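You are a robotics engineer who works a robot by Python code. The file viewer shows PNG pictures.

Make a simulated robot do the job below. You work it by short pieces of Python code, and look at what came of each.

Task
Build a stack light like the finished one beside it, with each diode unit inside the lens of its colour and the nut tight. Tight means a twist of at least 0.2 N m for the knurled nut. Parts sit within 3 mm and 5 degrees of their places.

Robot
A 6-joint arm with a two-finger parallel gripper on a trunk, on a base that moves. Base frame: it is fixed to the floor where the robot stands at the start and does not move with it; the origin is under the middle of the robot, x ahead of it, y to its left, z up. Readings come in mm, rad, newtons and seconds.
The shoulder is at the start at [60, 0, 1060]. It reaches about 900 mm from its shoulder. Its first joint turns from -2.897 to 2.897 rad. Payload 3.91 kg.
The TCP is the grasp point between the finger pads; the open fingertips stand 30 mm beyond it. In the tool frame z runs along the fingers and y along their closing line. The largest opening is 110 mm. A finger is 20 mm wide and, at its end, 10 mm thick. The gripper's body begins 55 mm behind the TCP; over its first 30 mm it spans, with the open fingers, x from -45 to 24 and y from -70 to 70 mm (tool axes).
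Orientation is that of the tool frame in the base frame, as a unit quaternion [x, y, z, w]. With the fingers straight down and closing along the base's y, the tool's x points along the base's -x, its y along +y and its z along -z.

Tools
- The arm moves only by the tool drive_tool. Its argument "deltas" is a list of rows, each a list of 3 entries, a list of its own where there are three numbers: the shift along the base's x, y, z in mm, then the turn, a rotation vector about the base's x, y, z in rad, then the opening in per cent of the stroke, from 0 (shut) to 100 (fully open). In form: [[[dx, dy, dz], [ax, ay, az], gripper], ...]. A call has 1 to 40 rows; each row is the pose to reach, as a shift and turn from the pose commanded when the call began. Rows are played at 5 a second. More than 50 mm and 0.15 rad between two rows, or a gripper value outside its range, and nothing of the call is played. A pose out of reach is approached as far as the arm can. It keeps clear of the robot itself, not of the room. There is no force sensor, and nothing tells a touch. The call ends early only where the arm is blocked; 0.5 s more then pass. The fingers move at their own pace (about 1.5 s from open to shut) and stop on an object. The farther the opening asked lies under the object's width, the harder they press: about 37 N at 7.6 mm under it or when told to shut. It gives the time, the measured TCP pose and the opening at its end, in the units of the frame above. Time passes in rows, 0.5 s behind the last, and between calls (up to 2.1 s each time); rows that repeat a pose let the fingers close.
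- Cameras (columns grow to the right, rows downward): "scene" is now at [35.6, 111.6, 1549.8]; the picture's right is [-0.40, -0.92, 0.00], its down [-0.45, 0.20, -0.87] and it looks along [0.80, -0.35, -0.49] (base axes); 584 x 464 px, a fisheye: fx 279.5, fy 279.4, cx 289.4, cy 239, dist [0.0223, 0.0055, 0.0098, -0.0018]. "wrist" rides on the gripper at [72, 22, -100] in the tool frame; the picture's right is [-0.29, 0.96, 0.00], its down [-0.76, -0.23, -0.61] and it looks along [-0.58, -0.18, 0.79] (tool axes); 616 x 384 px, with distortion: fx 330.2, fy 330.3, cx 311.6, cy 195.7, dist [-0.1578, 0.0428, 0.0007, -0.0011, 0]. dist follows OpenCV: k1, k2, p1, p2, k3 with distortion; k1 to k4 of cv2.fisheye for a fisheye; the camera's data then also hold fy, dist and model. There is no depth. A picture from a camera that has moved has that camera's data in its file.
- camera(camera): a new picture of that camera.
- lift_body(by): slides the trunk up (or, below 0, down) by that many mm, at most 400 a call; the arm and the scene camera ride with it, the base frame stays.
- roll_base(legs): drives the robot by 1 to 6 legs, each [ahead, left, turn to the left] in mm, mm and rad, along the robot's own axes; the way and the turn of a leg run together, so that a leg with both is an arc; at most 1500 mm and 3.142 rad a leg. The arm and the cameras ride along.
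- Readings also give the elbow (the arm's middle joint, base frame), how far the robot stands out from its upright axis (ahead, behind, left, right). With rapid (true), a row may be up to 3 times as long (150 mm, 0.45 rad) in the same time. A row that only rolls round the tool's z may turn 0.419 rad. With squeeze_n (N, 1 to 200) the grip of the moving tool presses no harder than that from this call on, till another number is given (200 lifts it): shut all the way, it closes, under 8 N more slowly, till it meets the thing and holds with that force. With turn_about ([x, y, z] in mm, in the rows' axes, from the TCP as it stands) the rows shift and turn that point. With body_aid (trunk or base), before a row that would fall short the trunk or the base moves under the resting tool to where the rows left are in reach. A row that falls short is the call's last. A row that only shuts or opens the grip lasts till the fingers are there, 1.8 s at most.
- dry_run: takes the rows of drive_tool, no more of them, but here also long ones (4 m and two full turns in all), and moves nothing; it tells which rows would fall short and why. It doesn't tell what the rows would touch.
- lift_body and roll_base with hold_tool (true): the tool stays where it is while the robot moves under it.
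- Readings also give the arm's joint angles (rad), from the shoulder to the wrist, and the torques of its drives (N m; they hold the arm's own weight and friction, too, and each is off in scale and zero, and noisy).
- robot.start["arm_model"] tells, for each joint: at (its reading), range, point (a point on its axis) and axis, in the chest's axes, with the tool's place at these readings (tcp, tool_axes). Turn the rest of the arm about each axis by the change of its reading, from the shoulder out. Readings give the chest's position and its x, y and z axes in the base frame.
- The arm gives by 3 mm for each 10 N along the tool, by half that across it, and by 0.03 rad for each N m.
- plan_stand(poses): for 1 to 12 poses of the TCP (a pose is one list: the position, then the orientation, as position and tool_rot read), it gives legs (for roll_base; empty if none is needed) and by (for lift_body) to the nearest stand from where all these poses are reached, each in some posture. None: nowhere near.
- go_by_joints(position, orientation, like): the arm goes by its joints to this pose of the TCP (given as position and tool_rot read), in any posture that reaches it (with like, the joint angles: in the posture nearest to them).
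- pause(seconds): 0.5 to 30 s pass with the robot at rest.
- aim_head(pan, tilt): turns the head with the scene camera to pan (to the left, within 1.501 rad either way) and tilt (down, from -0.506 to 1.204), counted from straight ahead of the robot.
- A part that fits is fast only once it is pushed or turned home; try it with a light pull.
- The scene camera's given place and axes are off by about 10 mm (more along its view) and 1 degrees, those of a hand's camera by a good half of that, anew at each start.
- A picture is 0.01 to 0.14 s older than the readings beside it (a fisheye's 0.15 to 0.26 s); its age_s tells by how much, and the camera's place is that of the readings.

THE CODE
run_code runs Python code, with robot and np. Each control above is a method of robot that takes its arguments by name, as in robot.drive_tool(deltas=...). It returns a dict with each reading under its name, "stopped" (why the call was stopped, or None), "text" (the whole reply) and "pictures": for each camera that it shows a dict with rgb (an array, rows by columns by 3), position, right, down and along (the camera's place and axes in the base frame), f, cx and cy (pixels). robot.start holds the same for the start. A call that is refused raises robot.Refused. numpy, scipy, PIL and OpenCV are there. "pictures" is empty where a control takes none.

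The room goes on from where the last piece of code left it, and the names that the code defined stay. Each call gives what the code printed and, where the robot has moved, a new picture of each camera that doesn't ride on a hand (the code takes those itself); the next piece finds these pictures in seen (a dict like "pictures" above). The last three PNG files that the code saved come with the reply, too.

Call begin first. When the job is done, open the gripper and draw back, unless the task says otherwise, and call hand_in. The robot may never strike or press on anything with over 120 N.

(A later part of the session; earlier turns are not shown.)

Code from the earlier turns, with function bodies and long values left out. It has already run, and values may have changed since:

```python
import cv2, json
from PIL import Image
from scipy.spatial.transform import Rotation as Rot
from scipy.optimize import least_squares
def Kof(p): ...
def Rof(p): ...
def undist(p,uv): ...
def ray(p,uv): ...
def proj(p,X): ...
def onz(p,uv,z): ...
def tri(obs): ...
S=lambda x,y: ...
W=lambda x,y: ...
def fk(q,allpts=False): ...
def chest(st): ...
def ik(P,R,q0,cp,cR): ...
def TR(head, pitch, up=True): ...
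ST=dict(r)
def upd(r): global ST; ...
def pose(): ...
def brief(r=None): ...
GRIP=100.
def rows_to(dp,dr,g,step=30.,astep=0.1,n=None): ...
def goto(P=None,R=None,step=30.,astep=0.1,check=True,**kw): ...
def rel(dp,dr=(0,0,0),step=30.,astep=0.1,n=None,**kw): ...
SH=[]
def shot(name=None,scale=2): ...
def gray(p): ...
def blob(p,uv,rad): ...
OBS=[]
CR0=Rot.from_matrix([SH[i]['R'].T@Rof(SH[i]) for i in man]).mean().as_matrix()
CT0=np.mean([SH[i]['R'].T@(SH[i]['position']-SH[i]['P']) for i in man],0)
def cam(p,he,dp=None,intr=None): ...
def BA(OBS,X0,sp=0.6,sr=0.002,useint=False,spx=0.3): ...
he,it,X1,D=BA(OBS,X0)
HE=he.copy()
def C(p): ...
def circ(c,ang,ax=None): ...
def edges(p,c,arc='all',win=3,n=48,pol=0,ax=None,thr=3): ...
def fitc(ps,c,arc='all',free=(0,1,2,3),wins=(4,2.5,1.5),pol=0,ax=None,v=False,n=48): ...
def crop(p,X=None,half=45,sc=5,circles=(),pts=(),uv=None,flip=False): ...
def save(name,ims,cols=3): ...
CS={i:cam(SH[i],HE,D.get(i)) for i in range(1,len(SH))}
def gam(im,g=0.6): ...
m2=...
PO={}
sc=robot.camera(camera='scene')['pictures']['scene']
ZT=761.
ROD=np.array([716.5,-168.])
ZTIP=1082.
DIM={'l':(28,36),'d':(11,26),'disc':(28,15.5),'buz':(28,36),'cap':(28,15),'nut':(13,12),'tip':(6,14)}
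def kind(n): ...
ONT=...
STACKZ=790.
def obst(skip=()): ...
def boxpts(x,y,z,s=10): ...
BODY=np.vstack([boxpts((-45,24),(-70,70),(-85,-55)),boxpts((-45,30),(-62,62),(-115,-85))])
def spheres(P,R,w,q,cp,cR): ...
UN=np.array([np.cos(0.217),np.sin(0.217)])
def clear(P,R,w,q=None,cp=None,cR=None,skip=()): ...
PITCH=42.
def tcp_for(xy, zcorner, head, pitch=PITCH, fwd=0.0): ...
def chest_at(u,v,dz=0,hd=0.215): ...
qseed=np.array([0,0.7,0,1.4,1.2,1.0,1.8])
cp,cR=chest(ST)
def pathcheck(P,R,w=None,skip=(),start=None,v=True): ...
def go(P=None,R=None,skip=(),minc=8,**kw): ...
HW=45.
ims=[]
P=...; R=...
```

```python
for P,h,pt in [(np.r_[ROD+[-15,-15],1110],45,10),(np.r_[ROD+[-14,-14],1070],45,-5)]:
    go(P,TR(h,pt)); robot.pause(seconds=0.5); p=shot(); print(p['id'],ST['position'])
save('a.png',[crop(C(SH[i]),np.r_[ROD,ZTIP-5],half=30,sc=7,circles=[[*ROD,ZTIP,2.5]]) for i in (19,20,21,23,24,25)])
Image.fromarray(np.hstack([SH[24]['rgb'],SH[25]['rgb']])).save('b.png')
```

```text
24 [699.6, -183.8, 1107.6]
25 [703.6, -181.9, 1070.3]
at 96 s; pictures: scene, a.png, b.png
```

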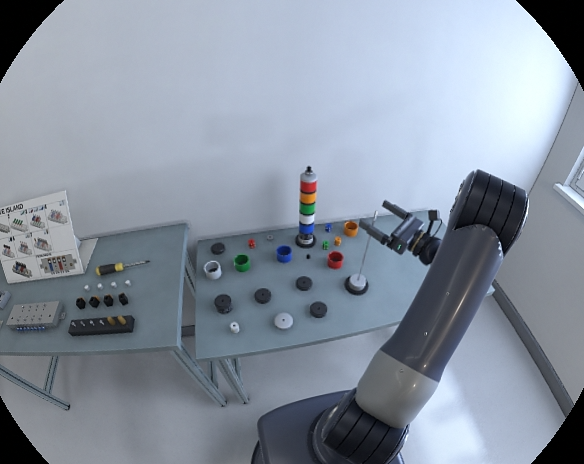

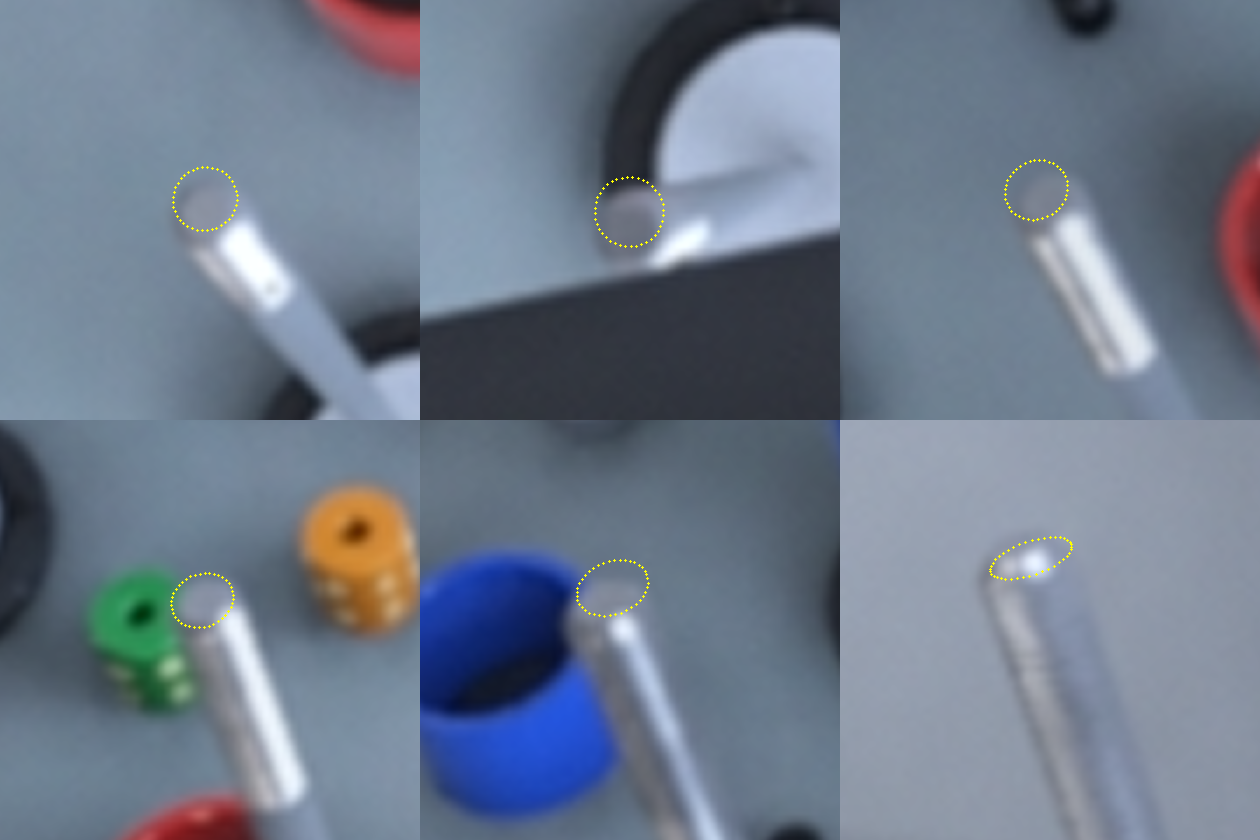

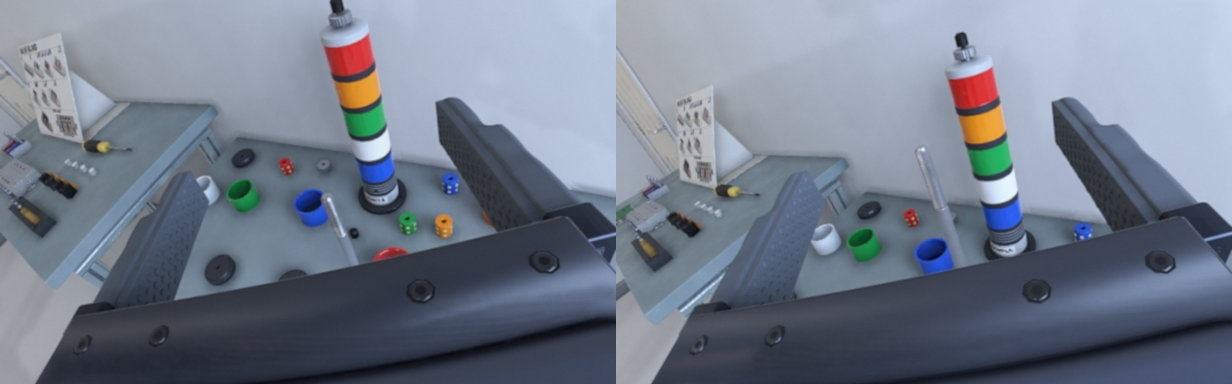

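```python
def fromcrop(p,X,half,sc,xy):
    u,v=proj(p,np.array(X,float)); return np.array([(xy[0]+.5)/sc-.5+int(round(u))-half,(xy[1]+.5)/sc-.5+int(round(v))-half])
LM=dict(X1); LM.update({k:PO[k] for k in ('gd','od','bd','rd','nut','d4')})
OB2=list(OBS); have={(o[0],o[1]) for o in OBS}
FING=[np.array([(0,384),(85,300),(140,215),(170,172),(195,166),(214,200),(180,300)]),np.array([(432,98),(460,92),(505,120),(600,205),(616,200),(616,384),(500,240),(434,145)]),np.array([(30,384),(70,310),(300,268),(570,210),(616,210),(616,384)])]
def occl(uv): return any(cv2.pointPolygonTest(f.astype(np.float32),(float(uv[0]),float(uv[1])),True)>-6 for f in FING) or not(8<uv[0]<608 and 8<uv[1]<376)
for i in range(1,len(SH)):
    c=cam(SH[i],HE,D.get(i))
    for n,X in LM.items():
        if (i,n) in have: continue
        uv=proj(c,X); dist=np.linalg.norm(X-c['position']); el=(c['position'][2]-X[2])/dist
        if occl(uv) or el<0.55 or (X-c['position'])@c['along']<0.5*dist: continue
        b=blob(c,uv,max(1.6,3.2*330/dist))
        if np.linalg.norm(b-uv)<1.8: OB2.append((i,n,b))
for i,xy in {19:(211,203),20:(211,221),21:(203,194),23:(205,181),24:(187,177),25:(187,140)}.items():
    OB2.append((i,'rodtip',fromcrop(C(SH[i]),np.r_[ROD,ZTIP-5],30,7,xy)))
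LM['rodtip']=np.r_[ROD,ZTIP]
print(len(OB2))
he,it,X3,D3=BA(OB2,LM,spx=0.2); print(X3)
print({i:sum(o[0]==i for o in OB2) for i in D3})
```

```text
149
he [-0.55 -0.97  2.16] [-7.18 -0.83  3.85] sd [0.41 0.4  0.57] [0.97 0.8  1.25] intr [-0. -0.  0.] cost 43.43310277386041
px rms 0.08608011578732241 pose rms [0.42 0.43 0.32 1.13 0.78 0.8 ]
{'d1': array([617.06, -30.04, 774.87]), 'd2': array([721.87,  12.61, 774.88]), 'd3': array([670.12, 148.61, 774.83]), 'cap': array([575.87,  79.88, 774.57]), 'buz': array([628.15, 272.05, 796.24]), 'wd': array([546.01, 225.48, 787.31]), 'gd': array([898.64, -75.4 , 786.78]), 'od': array([ 919.43, -124.47,  786.76]), 'bd': array([999.07, -96.11, 786.7 ]), 'rd': array([906.61, 208.5 , 786.41]), 'nut': array([944.58, 138.27, 773.92]), 'd4': array([885.72, 338.39, 774.99]), 'rodtip': array([ 716.7 , -167.99, 1082.23])}
{1: 9, 2: 9, 3: 8, 4: 10, 5: 5, 6: 6, 7: 5, 8: 5, 9: 5, 10: 4, 11: 4, 12: 4, 13: 3, 14: 5, 15: 3, 16: 3, 17: 1, 18: 11, 19: 11, 20: 10, 21: 8, 22: 7, 23: 7, 24: 5, 25: 1}
at 96 s; pictures: none, as the robot has not moved
```

```python
HE=he.copy(); ZT=760.; D=D3; PO.update(X3); ROD=X3['rodtip'][:2].copy(); ZTIP=1082.2
for n in X3:
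    if n in ONT: ONT[n]=X3[n][:2].copy()
CS={i:cam(SH[i],HE,D.get(i)) for i in range(1,len(SH))}
def toolcam(p=None):
    c=dict(SH[-1] if p is None else p); Rc=Rot.from_rotvec(HE[3:6]).as_matrix()@CR0
    c['position']=CT0+HE[:3]; c['right'],c['down'],c['along']=Rc.T; return c
tc=toolcam(SH[25])
ims=[gam(crop(tc,[0,s*55,30],half=40,sc=6,pts=[[10,s*55,30],[-10,s*55,30],[10,s*55,0],[-10,s*55,0]])) for s in(-1,1)]
save('b.png',ims,2)
# sample bands
c=fitc([CS[16],CS[23],CS[24],CS[25]],[937,-1,957,28],(-55,55),free=(2,),wins=(6,3,2),v=True)
ims=[]
for i,z in((17,830),(16,930),(15,1040)):
    ims.append(crop(CS[i],[937,-1,z],half=100,sc=3,circles=[[937,-1,zz,28] for zz in (790,823,859,868,904,913,949,958,994,1003,1039)],flip=True))
save('a.png',ims,3)
for n in ONT:
    ok=[]
    for H in range(-30,181,15):
        P,R=tcp_for(ONT[n],ZT+(2 if kind(n) in('disc','cap','nut','tip') else 8),H,fwd=0)
        q,e=ik(P,R,qseed,cp,cR); cl=clear(P,R,2*DIM[kind(n)][0]+16,q,cp,cR,skip=(n,'table'))[0]
        if e<1 and cl[0]>5 and q[6]>0: ok.append((H,cl[0]))
    print(n,ok)
```

```text
[937.    -1.   962.09  28.  ] n 192 med 0.2
buz [(-30, 24.2), (-15, 15.5), (0, 12.9), (15, 12.9), (60, 12.9), (75, 16.0), (90, 24.2), (105, 27.5), (120, 27.0), (135, 23.5), (150, 23.4), (165, 12.5), (180, 19.3)]
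bd []
bl [(-30, 17.7), (-15, 24.3), (0, 26.3), (30, 29.7), (45, 29.8), (60, 20.6), (75, 7.8)]
d1 [(45, 32.9), (60, 32.9), (75, 29.2), (90, 25.0), (165, 17.4), (180, 17.4)]
d2 [(-30, 17.4), (-15, 17.4), (30, 17.4), (45, 17.4), (60, 17.4), (135, 10.4), (150, 12.1)]
d3 [(-15, 11.9), (0, 17.9), (45, 17.9), (60, 17.9), (75, 17.9), (90, 18.0), (105, 31.8), (120, 32.4), (135, 25.1), (150, 18.4), (165, 20.0), (180, 12.7)]
d4 [(60, 7.6)]
wd [(-30, 34.7), (-15, 37.5), (0, 38.9), (60, 25.8), (75, 30.2), (90, 34.6), (105, 24.7), (120, 27.3), (135, 26.4), (150, 11.9)]
wl [(-30, 25.8), (-15, 12.5), (0, 19.3), (15, 27.0), (30, 25.2), (45, 18.3)]
gd []
gl [(0, 20.9), (15, 26.9), (30, 32.5), (45, 33.1), (60, 20.2), (75, 16.6), (90, 26.7), (105, 27.0)]
od []
ol [(-30, 12.9)]
rd [(45, 9.0), (60, 18.8)]
rl [(-30, 24.8), (-15, 8.9), (75, 5.9)]
cap [(-30, 32.6), (60, 17.4), (75, 17.4), (90, 17.4), (105, 17.5), (120, 17.4), (135, 17.4), (150, 17.4), (165, 17.4), (180, 17.4)]
nut [(-30, 9.8)]
tip [(-30, 11.5), (-15, 20.4), (0, 19.9)]
at 96 s; pictures: b.png, a.png
```

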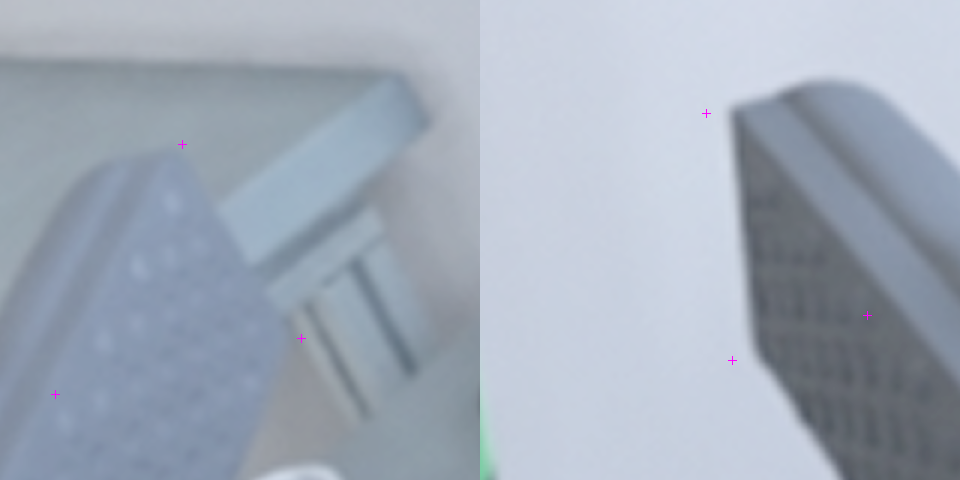

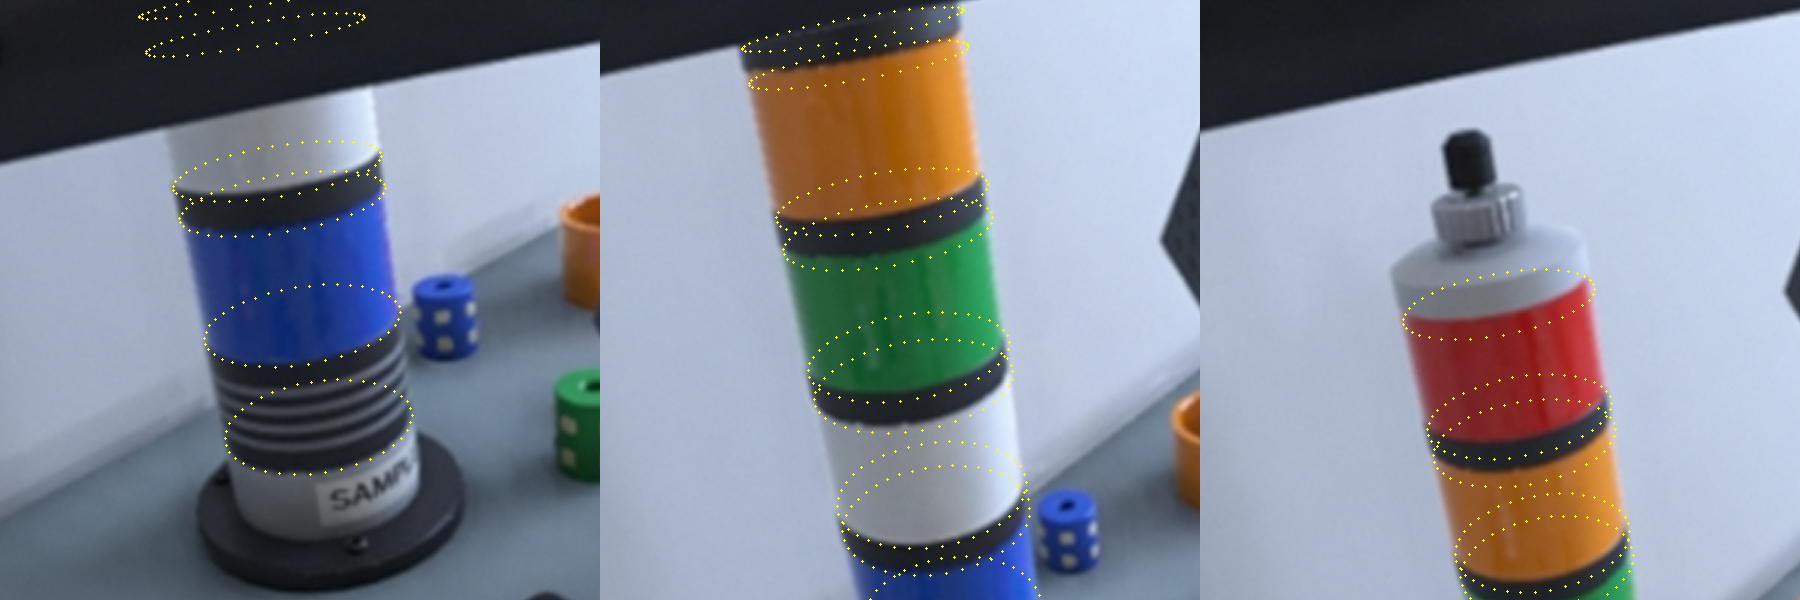

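```python
def setgrip(g,sq=None,reps=1):
    global GRIP
    GRIP=float(g); kw={} if sq is None else dict(squeeze_n=sq)
    return upd(robot.drive_tool(deltas=[[[0,0,0],[0,0,0],GRIP]]*reps,**kw))
def look(): 
    robot.pause(seconds=0.5); return C(shot())
ZS=1160.
go(np.r_[ROD+[-70,-70],1120],TR(45,10))
go(np.r_[ROD+[-70,-70],ZS],TR(45,42))
n='buz'; H=100
P,R=tcp_for(ONT[n],ZT+6,H,fwd=2)
go(np.r_[P[:2],ZS],R)
setgrip(75)
go(P+[0,0,50],R); p=look(); brief()
c=fitc([p],[*ONT[n],ZT+33,28],'far',free=(0,1),v=True)
save('a.png',[gam(crop(p,c[:3],half=80,sc=4,circles=[c,[c[0],c[1],ZT+36,3.3],[c[0],c[1],ZT,28]]))],1)
Image.fromarray(p['rgb']).save('w.png')
```

```text
t 106.5 pos [630.1, 261.8, 844.2] q [0.588, 0.701, 0.259, -0.309] w 83.0 stop None
  J [-0.148, 1.045, 0.0, 1.449, 1.185, 0.901, 0.855] tau [0.15, -19.94, -0.31, -3.45, 0.49, 0.43, 0.02] base [149.1, -74.8, 0.213] chest [149.9, -70.5, 1058.7]
[628.99 273.   793.    28.  ] n 48 med 0.06
at 107 s; pictures: scene, a.png, w.png
```

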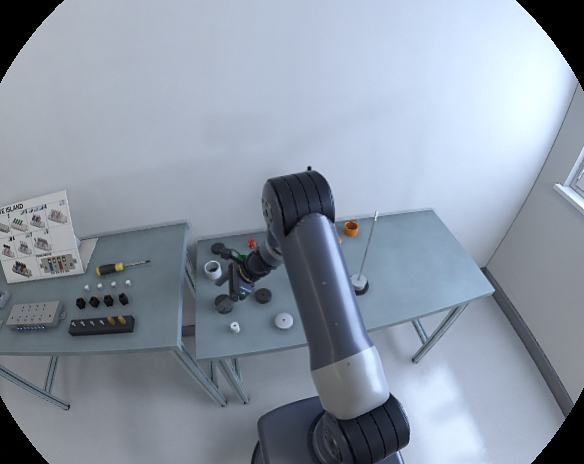

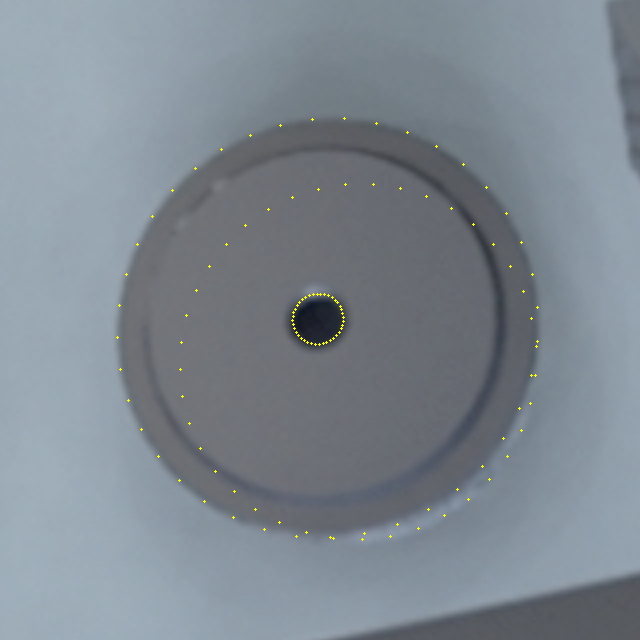

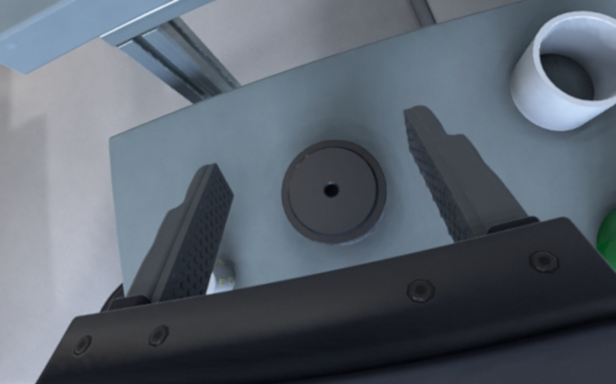

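```python
def C(p,P=None,R=None):
    R1=Rof(p)@CR0.T; P1=p['position']-R1@CT0
    if R is None: R=Rot.from_matrix([R1,p['R']]).mean().as_matrix()
    if P is None: P=(P1+p['P'])/2
    c=dict(p); Rc=R@Rot.from_rotvec(HE[3:6]).as_matrix()@CR0
    c['position']=P+R@(CT0+HE[:3]); c['right'],c['down'],c['along']=Rc.T; c['P']=P; c['R']=R
    return c
p=C(SH[-1]); c=fitc([p],[*ONT[n],ZT+33,28],'far',free=(0,1),v=True)
P,R=tcp_for(c[:2],ZT+6,H,fwd=2)
print(pathcheck(P,R,skip=(n,'table')))
rel(P-p['P'],Rot.from_matrix(R@p['R'].T).as_rotvec(),step=15)
p1=look(); c1=fitc([p1],[*c[:2],ZT+33,28],'far',free=(0,1),v=True); brief()
print('in tool',p1['R'].T@(c1[:3]-p1['P']))
setgrip(0,20); p2=look(); brief()
c2=fitc([p2],[*c[:2],ZT+33,28],(130,230),free=(0,1),v=True)
print('in tool',p2['R'].T@(c2[:3]-p2['P']))
save('a.png',[gam(crop(p,c[:3],half=100,sc=3,circles=[c,[c[0],c[1],ZT+36,3.5],[c[0],c[1],ZT,28]])) for p,c in((p1,c1),(p2,c2))],2)
```

```text
[629.74 273.04 793.    28.  ] n 48 med 0.07
((22.5, 'finger', 'wd'), 3.823334247045057e-13, array([-0.14,  1.17,  0.  ,  1.4 ,  1.24,  0.88,  0.76]))
[629.13 272.16 793.    28.  ] n 48 med 0.12
t 108.2 pos [631.6, 259.9, 794.4] q [0.586, 0.7, 0.262, -0.312] w 83.0 stop None
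  J [-0.143, 1.168, 0.0, 1.401, 1.244, 0.883, 0.757] tau [0.41, -20.92, -0.32, -2.81, 0.46, 0.58, -0.01] base [149.1, -74.8, 0.213] chest [150.1, -70.4, 1058.7]
in tool [ 7.98  0.95 10.32]
t 110.4 pos [630.3, 260.7, 794.9] q [0.586, 0.7, 0.264, -0.311] w 55.3 stop None
  J [-0.141, 1.166, 0.0, 1.407, 1.248, 0.881, 0.752] tau [0.0, -20.92, -0.35, -3.06, 0.25, 0.75, 0.08] base [149.1, -74.8, 0.213] chest [150.0, -70.4, 1058.6]
[627.7  272.75 793.    28.  ] n 48 med 0.12
in tool [ 7.9   0.29 10.9 ]
at 111 s; pictures: scene, a.png
```

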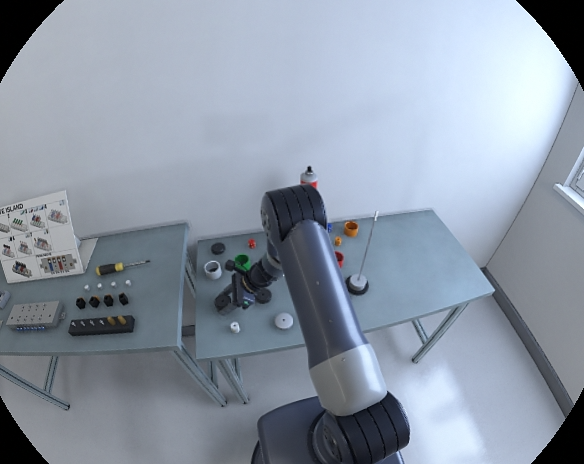

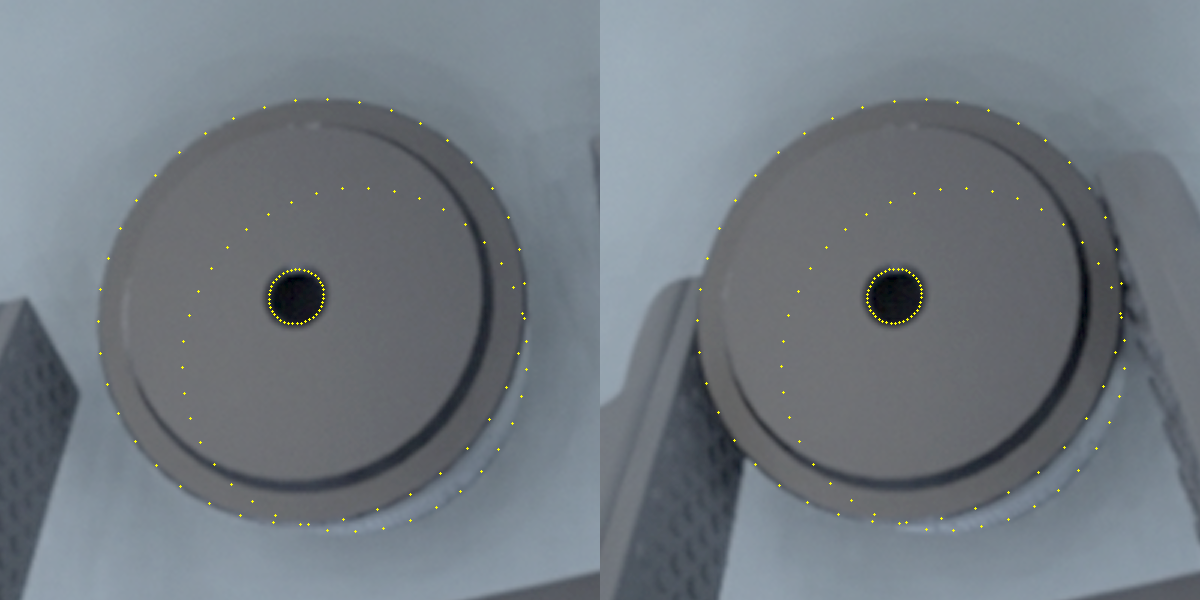

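```python
HELD=dict(n='buz',bot=p2['R'].T@(np.r_[c2[:2],ZT]-p2['P']),ax=p2['R'].T@[0,0,1.],img=p2,R=p2['R'])
del ONT['buz']
rel([0,0,20],step=10)
P,R=pose(); go(np.r_[P[:2],ZS],R)
def level(head):
    # tool orientation that keeps the held part upright, at this heading
    R=TR(head,PITCH); a=R@HELD['ax']; k=np.cross(a,[0,0,1.]); return Rot.from_rotvec(k).as_matrix()@R
HV=np.array([np.cos(np.radians(HW)),np.sin(np.radians(HW)),0])
def over(z,back=0.,xy=None):
    R=level(HW); return np.r_[ROD if xy is None else xy,z]-back*HV-R@HELD['bot'],R
P,R=over(ZTIP+6,45); go(np.r_[P[:2],ZS],R); go(P,R)
p=look(); brief()
def heldc(p,dz,r): 
    a=p['R']@HELD['ax']; return [*(p['P']+p['R']@HELD['bot']+a*dz),r,a[0],a[1]]
save('a.png',[crop(p,np.r_[ROD,ZTIP],half=30,sc=10,circles=[[*ROD,ZTIP,2.2],[*ROD,ZTIP-28,3]]),gam(crop(p,heldc(p,33,28)[:3],half=100,sc=3,circles=[heldc(p,33,28),heldc(p,36,3.5),heldc(p,0,28)]))],2)
Image.fromarray(p['rgb']).resize((1232,768),Image.LANCZOS).save('w.png')
```

```text
t 119.7 pos [675.1, -210.3, 1121.6] q [0.843, 0.349, 0.38, -0.152] w 55.3 stop None
  J [0.841, 0.459, 0.0, 1.456, 0.902, 1.22, 1.403] tau [0.18, -15.47, -0.37, -6.51, 0.81, 0.09, 0.03] base [149.1, -74.8, 0.213] chest [149.8, -71.8, 1059.3]
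at 120 s; pictures: scene, a.png, w.png
```

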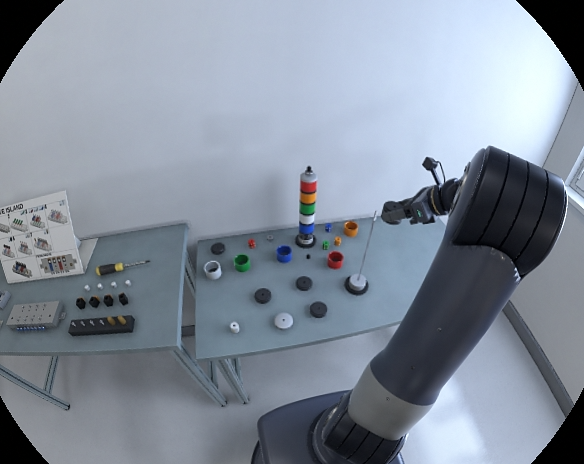

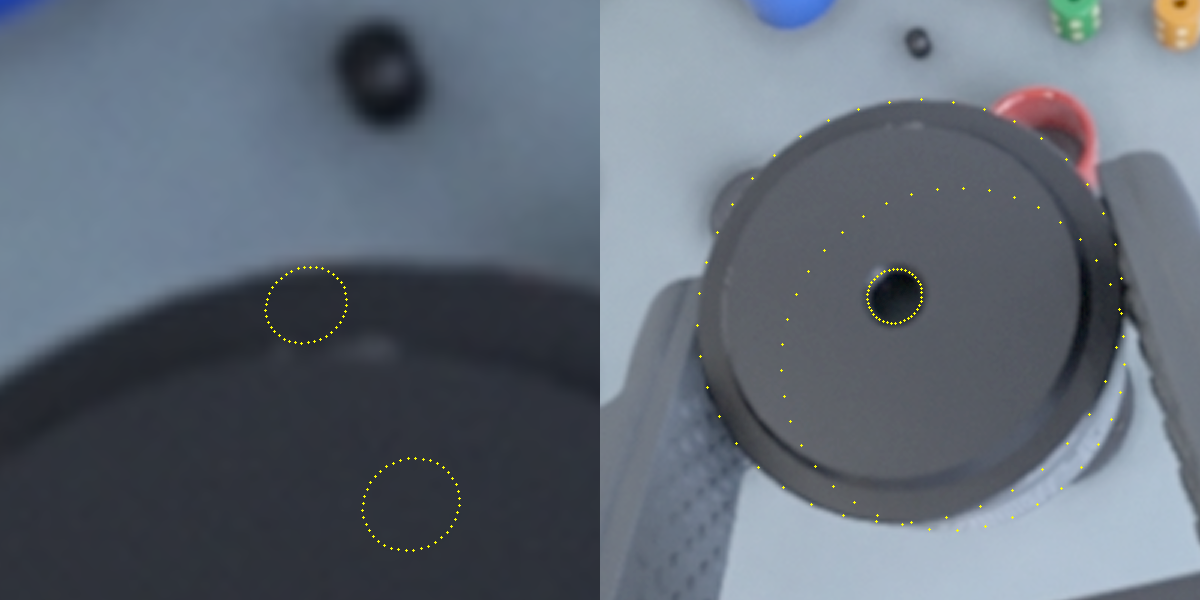

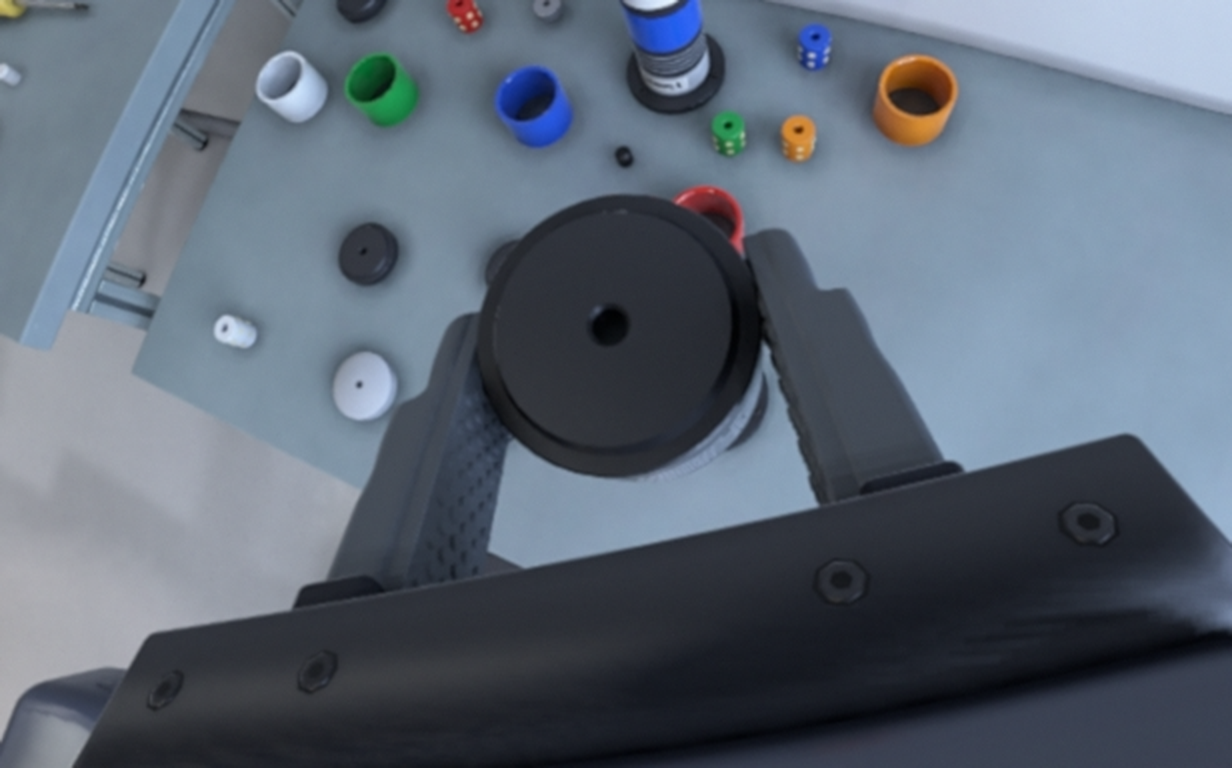

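```python
LMK={k:X3[k] for k in X3 if k!='rodtip'}
def loc(p,sp=0.6,sr=0.0015,v=True,extra=()):
    ob=[]
    hc=proj(p,p['P']+p['R']@HELD['bot']+[0,0,20]) if HELD else np.array([1e4,1e4])
    tcm=toolcam(p); w=p['w']/2+2
    polys=[cv2.convexHull(proj(tcm,np.array([[x,s*y,z] for x in(-10,10) for y in(w,w+16) for z in(-50,30)])).astype(np.float32)) for s in(1,-1)]+[FING[2].astype(np.float32)]
    for n,X in LMK.items():
        if n not in ONT: continue
        uv=proj(p,X); dist=np.linalg.norm(X-p['position']); el=(p['position'][2]-X[2])/dist
        if (X-p['position'])@p['along']<0.5*dist or el<0.55 or not(7<uv[0]<609 and 7<uv[1]<377): continue
        if np.linalg.norm(uv-hc)<(88 if HELD and HELD.get('r',28)>20 else 45): continue
        if any(cv2.pointPolygonTest(f,(float(uv[0]),float(uv[1])),True)>-5 for f in polys): continue
        b=blob(p,uv,max(1.6,3.2*330/dist))
        if np.linalg.norm(b-uv)<3: ob.append((n,X,b))
    ob+=list(extra)
    if not ob: return p
    mk=lambda x:C(p,p['P']+x[:3],Rot.from_rotvec(x[3:]).as_matrix()@p['R'])
    def f(x): return np.r_[((proj(mk(x),np.array([o[1] for o in ob]))-np.array([o[2] for o in ob]))/0.15).ravel(),x[:3]/sp,x[3:]/sr]
    o=least_squares(f,np.zeros(6),loss='soft_l1',x_scale=[1,1,1,.002,.002,.002])
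    if v: print('loc',[k[0] for k in ob],o.x[:3],o.x[3:]*1e3,'rms',(np.sqrt(np.mean(o.fun[:-6]**2))*.15).round(2),'sd',np.sqrt(np.diag(np.linalg.inv(o.jac.T@o.jac)))[:3])
    return mk(o.x)
pl=loc(p)
P,R=over(ZTIP-30,43); go(P,R); p=look(); pl=loc(p)
save('a.png',[crop(q,np.r_[ROD,ZTIP],half=25,sc=12,circles=[[*ROD,ZTIP,2.2],[*ROD,ZTIP-1,3],[*ROD,ZTIP-28,3]]) for q in (p,pl)],2)
```

```text
loc ['d3', 'cap', 'wd', 'gd', 'od', 'bd'] [-0.23  0.72 -0.51] [1.03 1.01 0.92] rms 0.05 sd [0.51 0.5  0.46]
loc ['d3', 'cap', 'wd', 'gd', 'od'] [-0.9   0.12 -0.08] [0.53 2.   0.28] rms 0.05 sd [0.82 0.35 0.36]
at 122 s; pictures: scene, a.png
```

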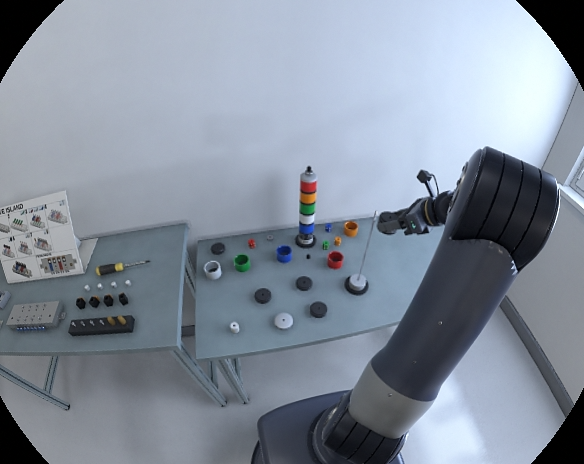

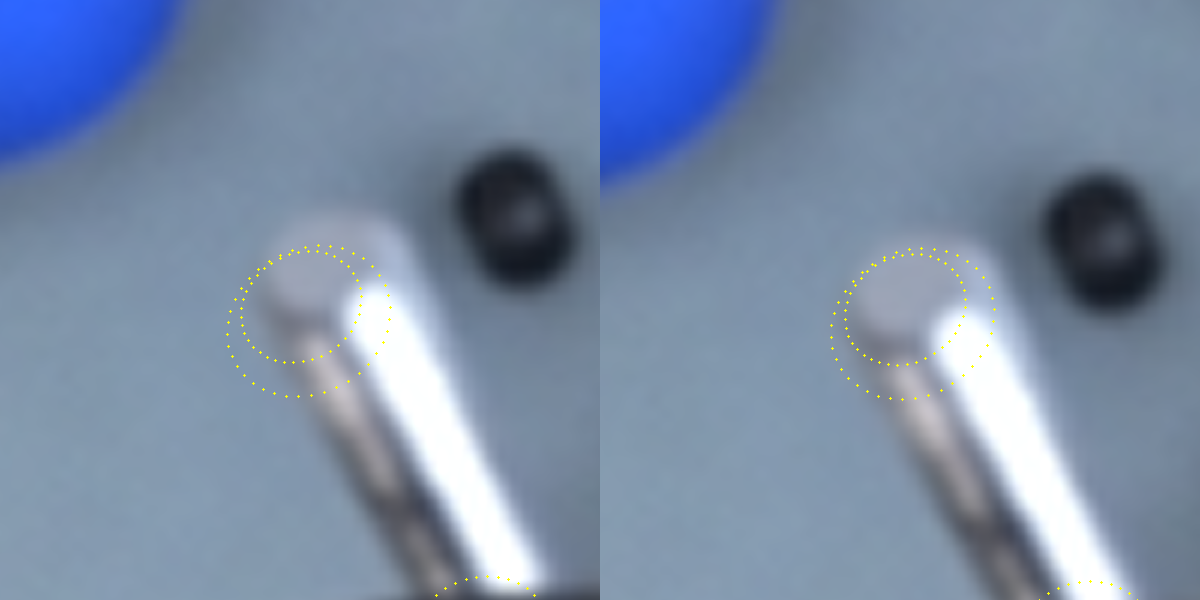

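```python
def match(pa,uva,pb,uvb,half=9,search=10,up=6):
    def patch(p,uv,h):
        M=np.array([[up,0,-(uv[0]-h)*up],[0,up,-(uv[1]-h)*up]],float)
        return cv2.warpAffine(p['rgb'],M,(2*h*up+1,2*h*up+1),flags=cv2.INTER_CUBIC,borderMode=cv2.BORDER_REPLICATE)
    r=cv2.matchTemplate(patch(pb,uvb,half+search),patch(pa,uva,half),cv2.TM_CCOEFF_NORMED)
    _,mx,_,l=cv2.minMaxLoc(r); return np.array(uvb)+np.array(l)/up-search,mx
TIPREF=(p,fromcrop(pl,np.r_[ROD,ZTIP],25,12,(322,288)))
def tipuv(p):
    off=np.array([1.,3.])
    uv,mx=match(TIPREF[0],TIPREF[1]+off,p,proj(p,np.r_[ROD,ZTIP])+off); return uv-off,mx
def tiprep(p,tag=''):
    uv,mx=tipuv(p); X=onz(p,uv,ZTIP); pl=loc(p,v=False); Xl=onz(pl,uv,ZTIP)
    print(tag,'uv',uv,round(mx,2),'P',p['P'],'tip by readings',X[:2]-ROD,'by marks',Xl[:2]-ROD,'J',ST['joint angles'])
    return uv,X,Xl
tiprep(p)
for k in range(2): rel([0,0,0]); tiprep(look(),'noop')
for k in range(3):
    rel([0,0,36]); rel(43*HV); rel(-43*HV); rel([0,0,-36]); tiprep(look(),'loop')
for d in (-2,-2,2,2):
    rel(d*HV); tiprep(look(),d)
```

```text
uv [294.42  69.58] 1.0 P [ 676.25 -205.19 1086.06] tip by readings [ 1.94 -0.2 ] by marks [ 0.97 -0.15] J [0.831, 0.501, 0.0, 1.506, 0.923, 1.159, 1.339]
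noop uv [294.47  69.7 ] 0.99 P [ 676.26 -205.19 1086.16] tip by readings [ 1.94 -0.2 ] by marks [ 0.96 -0.12] J [0.831, 0.501, 0.0, 1.506, 0.923, 1.159, 1.339]
noop uv [294.55  69.86] 0.99 P [ 676.26 -205.14 1086.11] tip by readings [ 1.87 -0.25] by marks [ 0.81 -0.18] J [0.831, 0.501, 0.0, 1.506, 0.923, 1.159, 1.339]
loop uv [294.05  71.26] 0.98 P [ 675.78 -205.89 1085.45] tip by readings [ 0.53 -1.49] by marks [ 0.19 -0.88] J [0.829, 0.503, 0.0, 1.504, 0.925, 1.159, 1.339]
loop uv [294.93  71.44] 0.99 P [ 675.88 -205.24 1086.55] tip by readings [ 1.18 -0.63] by marks [ 0.05 -0.68] J [0.829, 0.501, 0.0, 1.506, 0.925, 1.159, 1.34]
loop uv [295.76  68.8 ] 0.99 P [ 674.14 -205.92 1087.27] tip by readings [ 0.86 -0.49] by marks [ 0.27 -0.6 ] J [0.833, 0.499, 0.0, 1.508, 0.923, 1.161, 1.339]
-2 uv [293.68  66.31] 0.99 P [ 673.15 -207.61 1087.32] tip by readings [ 0.49 -0.66] by marks [ 0.05 -0.51] J [0.834, 0.499, 0.0, 1.508, 0.923, 1.164, 1.337]
-2 uv [293.42  62.98] 0.98 P [ 671.26 -208.08 1086.83] tip by readings [-0.28 -0.37] by marks [-0.18 -0.65] J [0.84, 0.497, 0.0, 1.508, 0.922, 1.166, 1.335]
2 uv [294.66  67.56] 0.99 P [ 674.97 -206.59 1086.75] tip by readings [ 1.75 -0.69] by marks [ 0.77 -0.51] J [0.834, 0.499, 0.0, 1.508, 0.923, 1.162, 1.337]
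2 uv [294.44  70.04] 0.99 P [ 675.44 -205.75 1086.59] tip by readings [ 1.15 -0.56] by marks [ 0.45 -0.43] J [0.831, 0.501, 0.0, 1.506, 0.923, 1.161, 1.339]
at 139 s; pictures: scene
```

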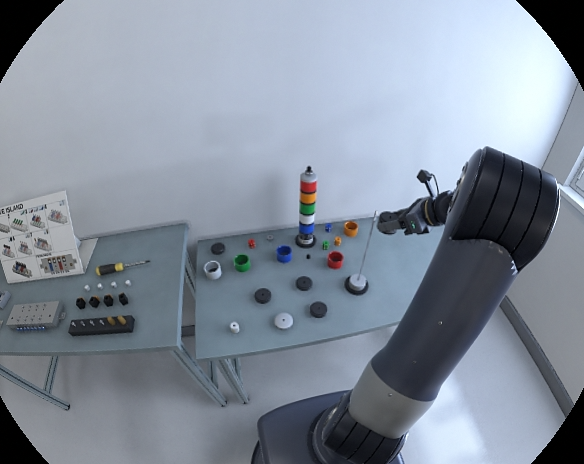

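```python
RODT=ROD+[0.3,-0.5]
def botw(p): return p['P']+p['R']@HELD['bot']
def slip(p):
    ref=HELD['img']; uv0=proj(ref,botw(ref)+[0,0,HELD.get('h',36)])
    uv,mx=match(ref,uv0,p,uv0,half=HELD.get('half',45),search=12,up=4); return uv-uv0,round(mx,3)
def align(z,tol=0.4,xy=None,it=4):
    for k in range(it):
        p=loc(look(),v=False); e=np.r_[RODT if xy is None else xy,z]-botw(p)
        a=p['R']@HELD['ax']; tilt=np.cross(a,[0,0,1.])
        print('align err',e,'tilt mrad',tilt[:2]*1e3,'slip',*slip(p))
        if np.hypot(*e[:2])<tol and abs(e[2])<1.5: break
        if k<it-1: rel(e*(0.8 if np.linalg.norm(e)<2 else 1),tilt if np.linalg.norm(tilt)>0.005 else (0,0,0),step=20)
    return p
p=loc(look()); rel([0,0,ZTIP+5-botw(p)[2]]); rel(np.r_[RODT-botw(p)[:2],0])
p=align(ZTIP+4)
ims=[]
for k in range(2):
    rel([0,0,-6],step=2); p=loc(look(),v=False); print(botw(p)-np.r_[RODT,ZTIP],slip(p),ST['joint torques'])
    ims.append(gam(crop(p,heldc(p,33,28)[:3],half=100,sc=3,circles=[heldc(p,33,28)])))
save('a.png',ims,2)
```

```text
loc ['d3', 'cap', 'wd', 'gd', 'od'] [-0.46  0.41 -0.49] [ 0.38  1.04 -0.15] rms 0.06 sd [0.57 0.38 0.4 ]
align err [-1.49  0.47 -0.74] tilt mrad [-0.   -4.22] slip [0.75 0.75] 0.867
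align err [-0.16  0.43 -0.19] tilt mrad [ 0.36 -4.16] slip [0.75 0.75] 0.859
align err [ 0.68 -0.24  0.33] tilt mrad [-0.29 -3.81] slip [0.75 0.75] 0.847
align err [-0.35 -0.1   0.14] tilt mrad [-0.54 -4.51] slip [0.75 0.75] 0.859
[ 0.1  -0.24 -1.94] (array([0.75, 1.  ]), 0.745) [-0.03, -15.32, -0.14, -6.97, 0.89, 0.05, -0.04]
[-1.17 -0.01 -8.47] (array([0.5, 1. ]), 0.505) [0.72, -15.32, -0.29, -6.51, 0.76, 0.07, 0.02]
at 148 s; pictures: scene, a.png
```

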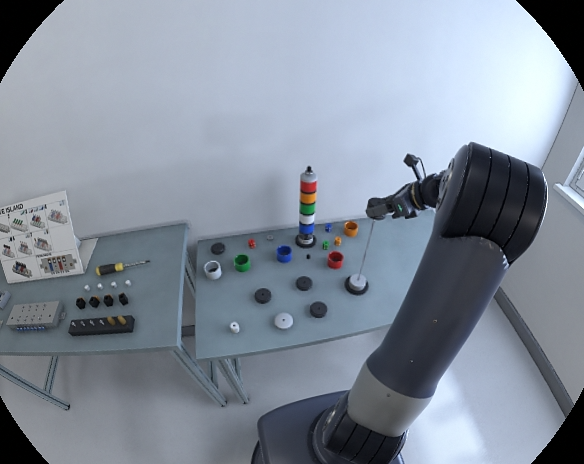

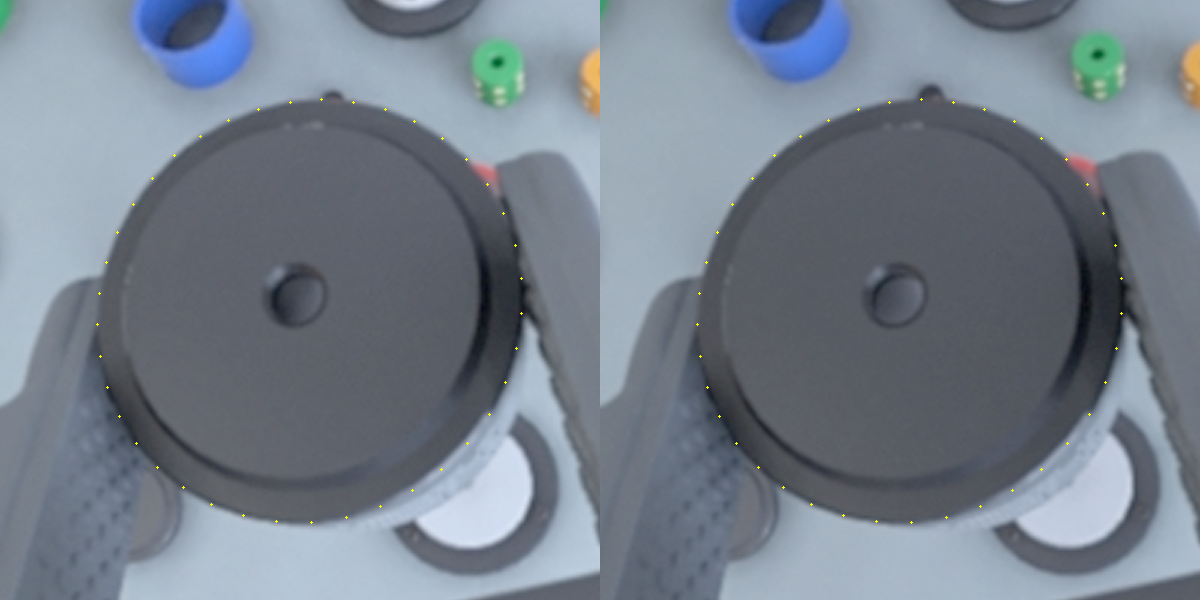

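```python
HELD.update(rim=(33,28,(100,260),0),h=36,r=28)
def inhand(p):
    dz,r,arc,pol=HELD['rim']; c0=np.array(heldc(p,dz,r))
    c=fitc([p],c0[:4],arc,free=(0,1),ax=c0[4:6],pol=pol,wins=(5,2.5,1.5)); return c[:2]-c0[:2]
ims=[]
for dz in (-12,-20,-25):
    rel([0,0,dz],step=5); p=loc(look(),v=False); print(botw(p)-np.r_[RODT,ZTIP],inhand(p),ST['joint torques'])
    ims.append(gam(crop(p,heldc(p,33,28)[:3],half=100,sc=3,circles=[heldc(p,33,28),[*RODT,ZTIP,2.2]])))
save('a.png',ims,3)
```

```text
[  0.01   0.48 -19.57] [ 0.02 -0.05] [0.04, -15.86, -0.03, -6.41, 0.73, 0.12, 0.08]
[ -0.62   0.37 -40.71] [ 0.03 -0.09] [0.51, -15.64, -0.16, -5.9, 0.65, 0.21, 0.03]
[  0.43   0.15 -64.86] [ 0.03 -0.12] [1.51, -15.89, -0.24, -6.91, 0.87, -0.33, -0.02]
at 154 s; pictures: scene, a.png
```

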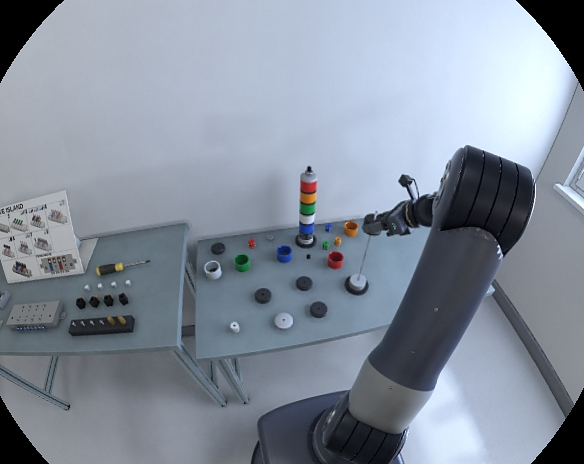

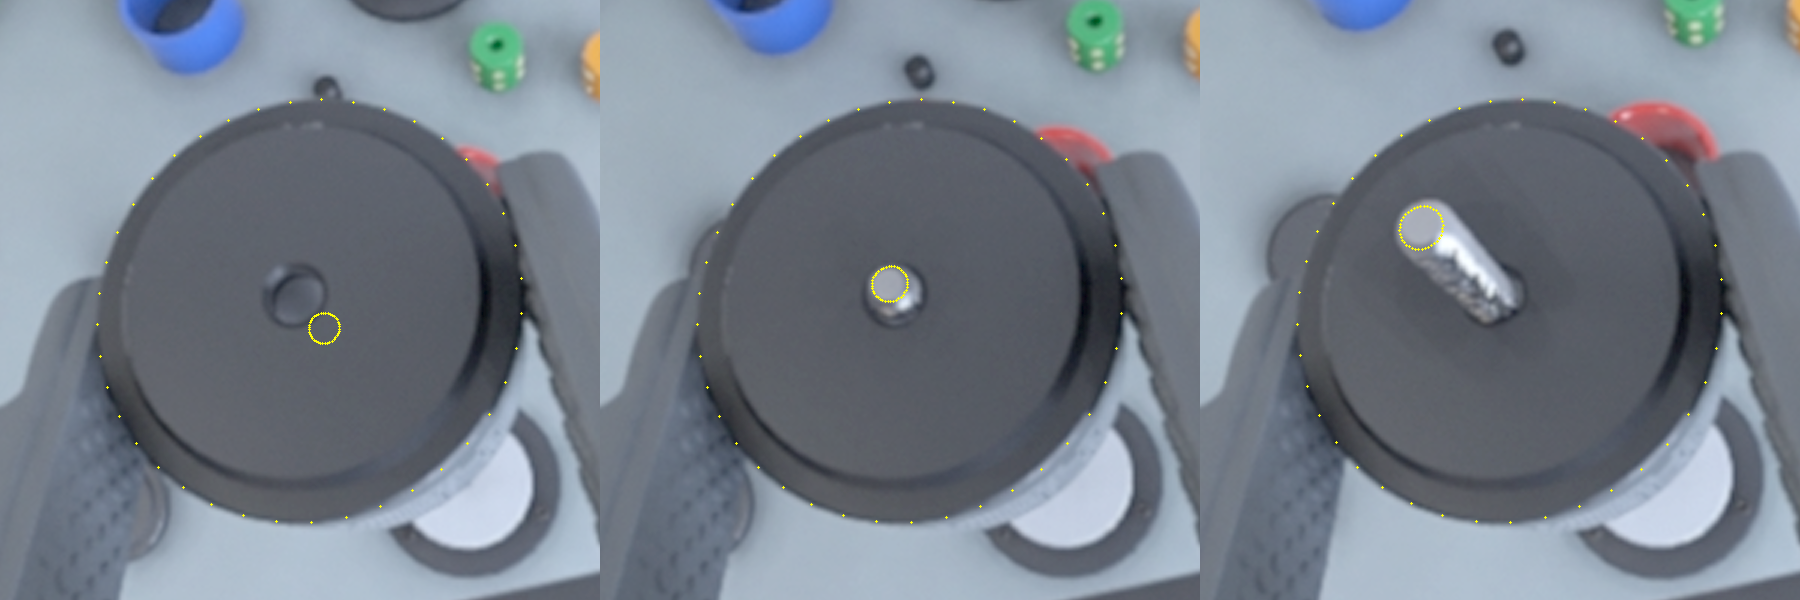

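```python
c=fitc([CS[i] for i in (18,19,21,22,1,3,4,8,9)],[*ROD,790,27],'far',pol=-1,v=True)
ps=[CS[i] for i in (15,16,17,23,24,25)]
SAM=np.array([937,-1.])
for z in (790,824,860,870,906,916,952,962,998,1008,1044):
    pp=[q for q in ps if not occl(proj(q,np.r_[SAM+28*(q['position'][:2]-SAM)/np.linalg.norm(q['position'][:2]-SAM),z]))]
    print(z,len(pp),fitc(pp,[*SAM,z,28],(-50,50),free=(2,),wins=(3,2,1.5))[2].round(1),end='; ')
print()
def descend(z,seg=60,step=8):
    while True:
        p=loc(look(),v=False); b=botw(p); ih=inhand(p)
        print('  bottom',b-np.r_[RODT,0],'inhand',ih,'tau',ST['joint torques'])
        if np.linalg.norm(ih)>1.2: print('SHIFT'); return p
        if b[2]-z<1.2: return p
        dz=max(z-b[2],-seg); e=RODT-b[:2]
        r=rel(np.r_[e*0.5 if np.linalg.norm(e)>0.5 else [0,0],dz],step=step)
        if r['stopped']: return p
        if dz>-seg:
            p=loc(look(),v=False); print('  bottom',botw(p)-np.r_[RODT,0],'inhand',inhand(p),'tau',ST['joint torques']); return p
p=descend(800)
Image.fromarray(p['rgb']).resize((1232,768),Image.LANCZOS).save('w.png')
```

```text
[ 716.41 -168.08  789.56   28.16] n 421 med 0.1
790 4 790.6; 824 5 823.8; 860 6 860.4; 870 6 870.0; 906 5 907.2; 916 5 916.0; 952 5 952.8; 962 5 962.1; 998 4 999.2; 1008 4 1008.5; 1044 4 1044.7; 
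  bottom [   0.48    0.12 1017.36] inhand [ 0.04 -0.13] tau [1.51, -15.89, -0.24, -6.91, 0.87, -0.33, -0.02]
  bottom [ -0.41   0.22 957.28] inhand [ 0.04 -0.06] tau [0.69, -16.86, -0.06, -5.11, 0.61, 0.14, 0.0]
  bottom [ -0.52   0.41 897.97] inhand [0.02 0.  ] tau [0.65, -17.56, -0.14, -4.93, 0.56, 0.25, 0.02]
  bottom [ -0.42  -0.   837.28] inhand [ 0.06 -0.  ] tau [0.96, -19.06, -0.23, -3.48, 0.55, 0.45, -0.03]
  bottom [ -0.53   0.41 799.61] inhand [0.04 0.04] tau [0.49, -20.37, -0.16, -3.22, 0.38, 0.55, 0.06]
at 163 s; pictures: scene, w.png
```

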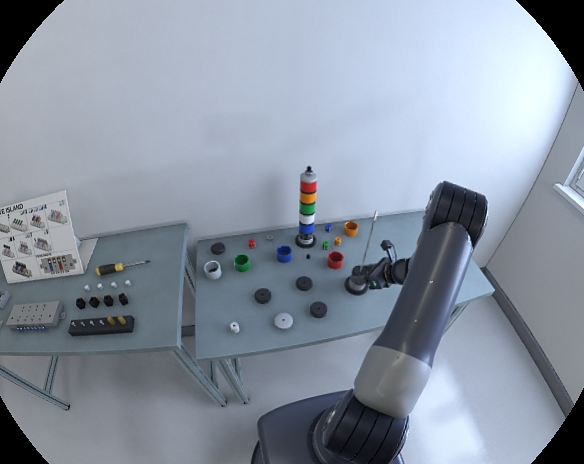

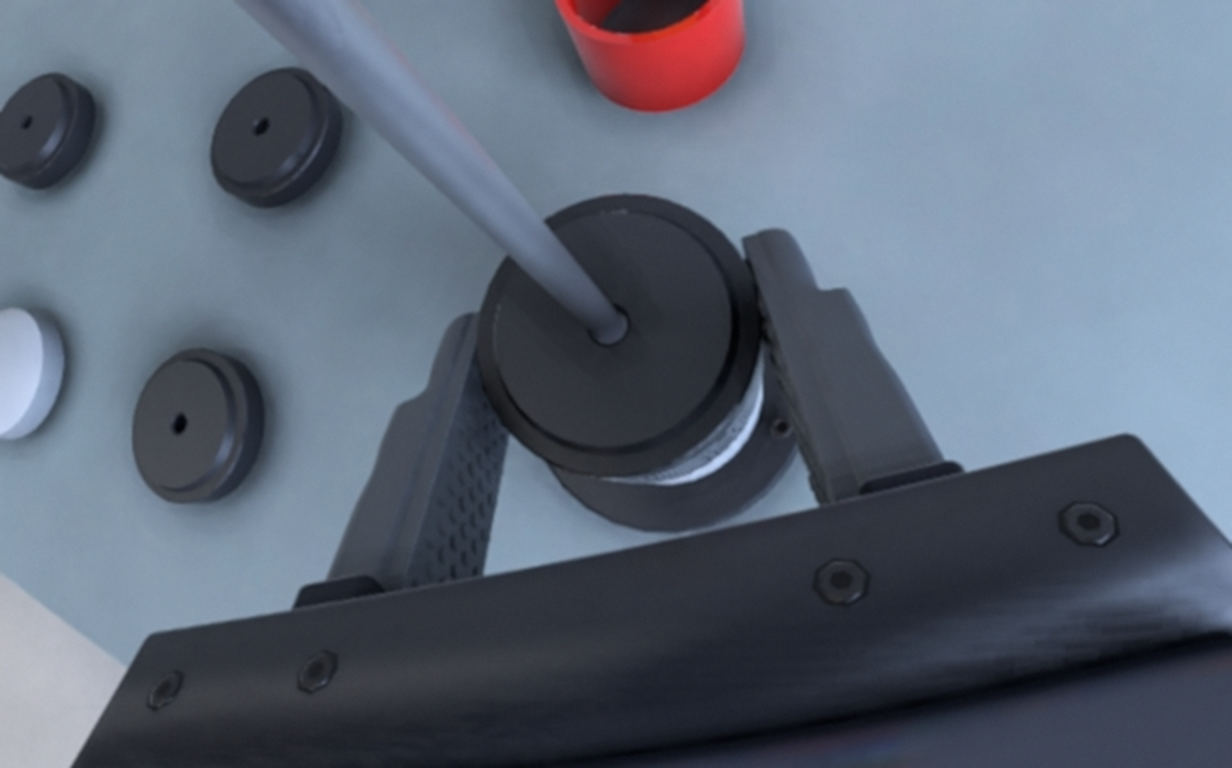

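```python
rel([0,0,789.6-botw(p)[2]],step=3); p=loc(look(),v=False); print(botw(p)-np.r_[RODT,0],inhand(p),ST['joint torques'])
setgrip(72); p=loc(look(),v=False)
c=fitc([p],[*ROD,823.5,28],(100,260),free=(0,1,2),v=True)
HELD={}
rel(np.r_[-60*HV[:2],15]); STACKZ=826.5
go(np.r_[ROD-95*HV[:2],STACKZ+5],TR(45,25))
p=loc(look())
save('a.png',[gam(crop(p,np.r_[ROD,STACKZ-25],half=100,sc=4,circles=[[*ROD,790,28],[*ROD,824,28]]))],1)
```

```text
[  0.04   0.34 789.95] [0.03 0.05] [1.12, -19.7, -0.18, -3.76, 0.71, 0.45, 0.02]
[ 716.69 -168.42  822.18   28.  ] n 43 med 0.06
at 169 s; pictures: scene, a.png
```

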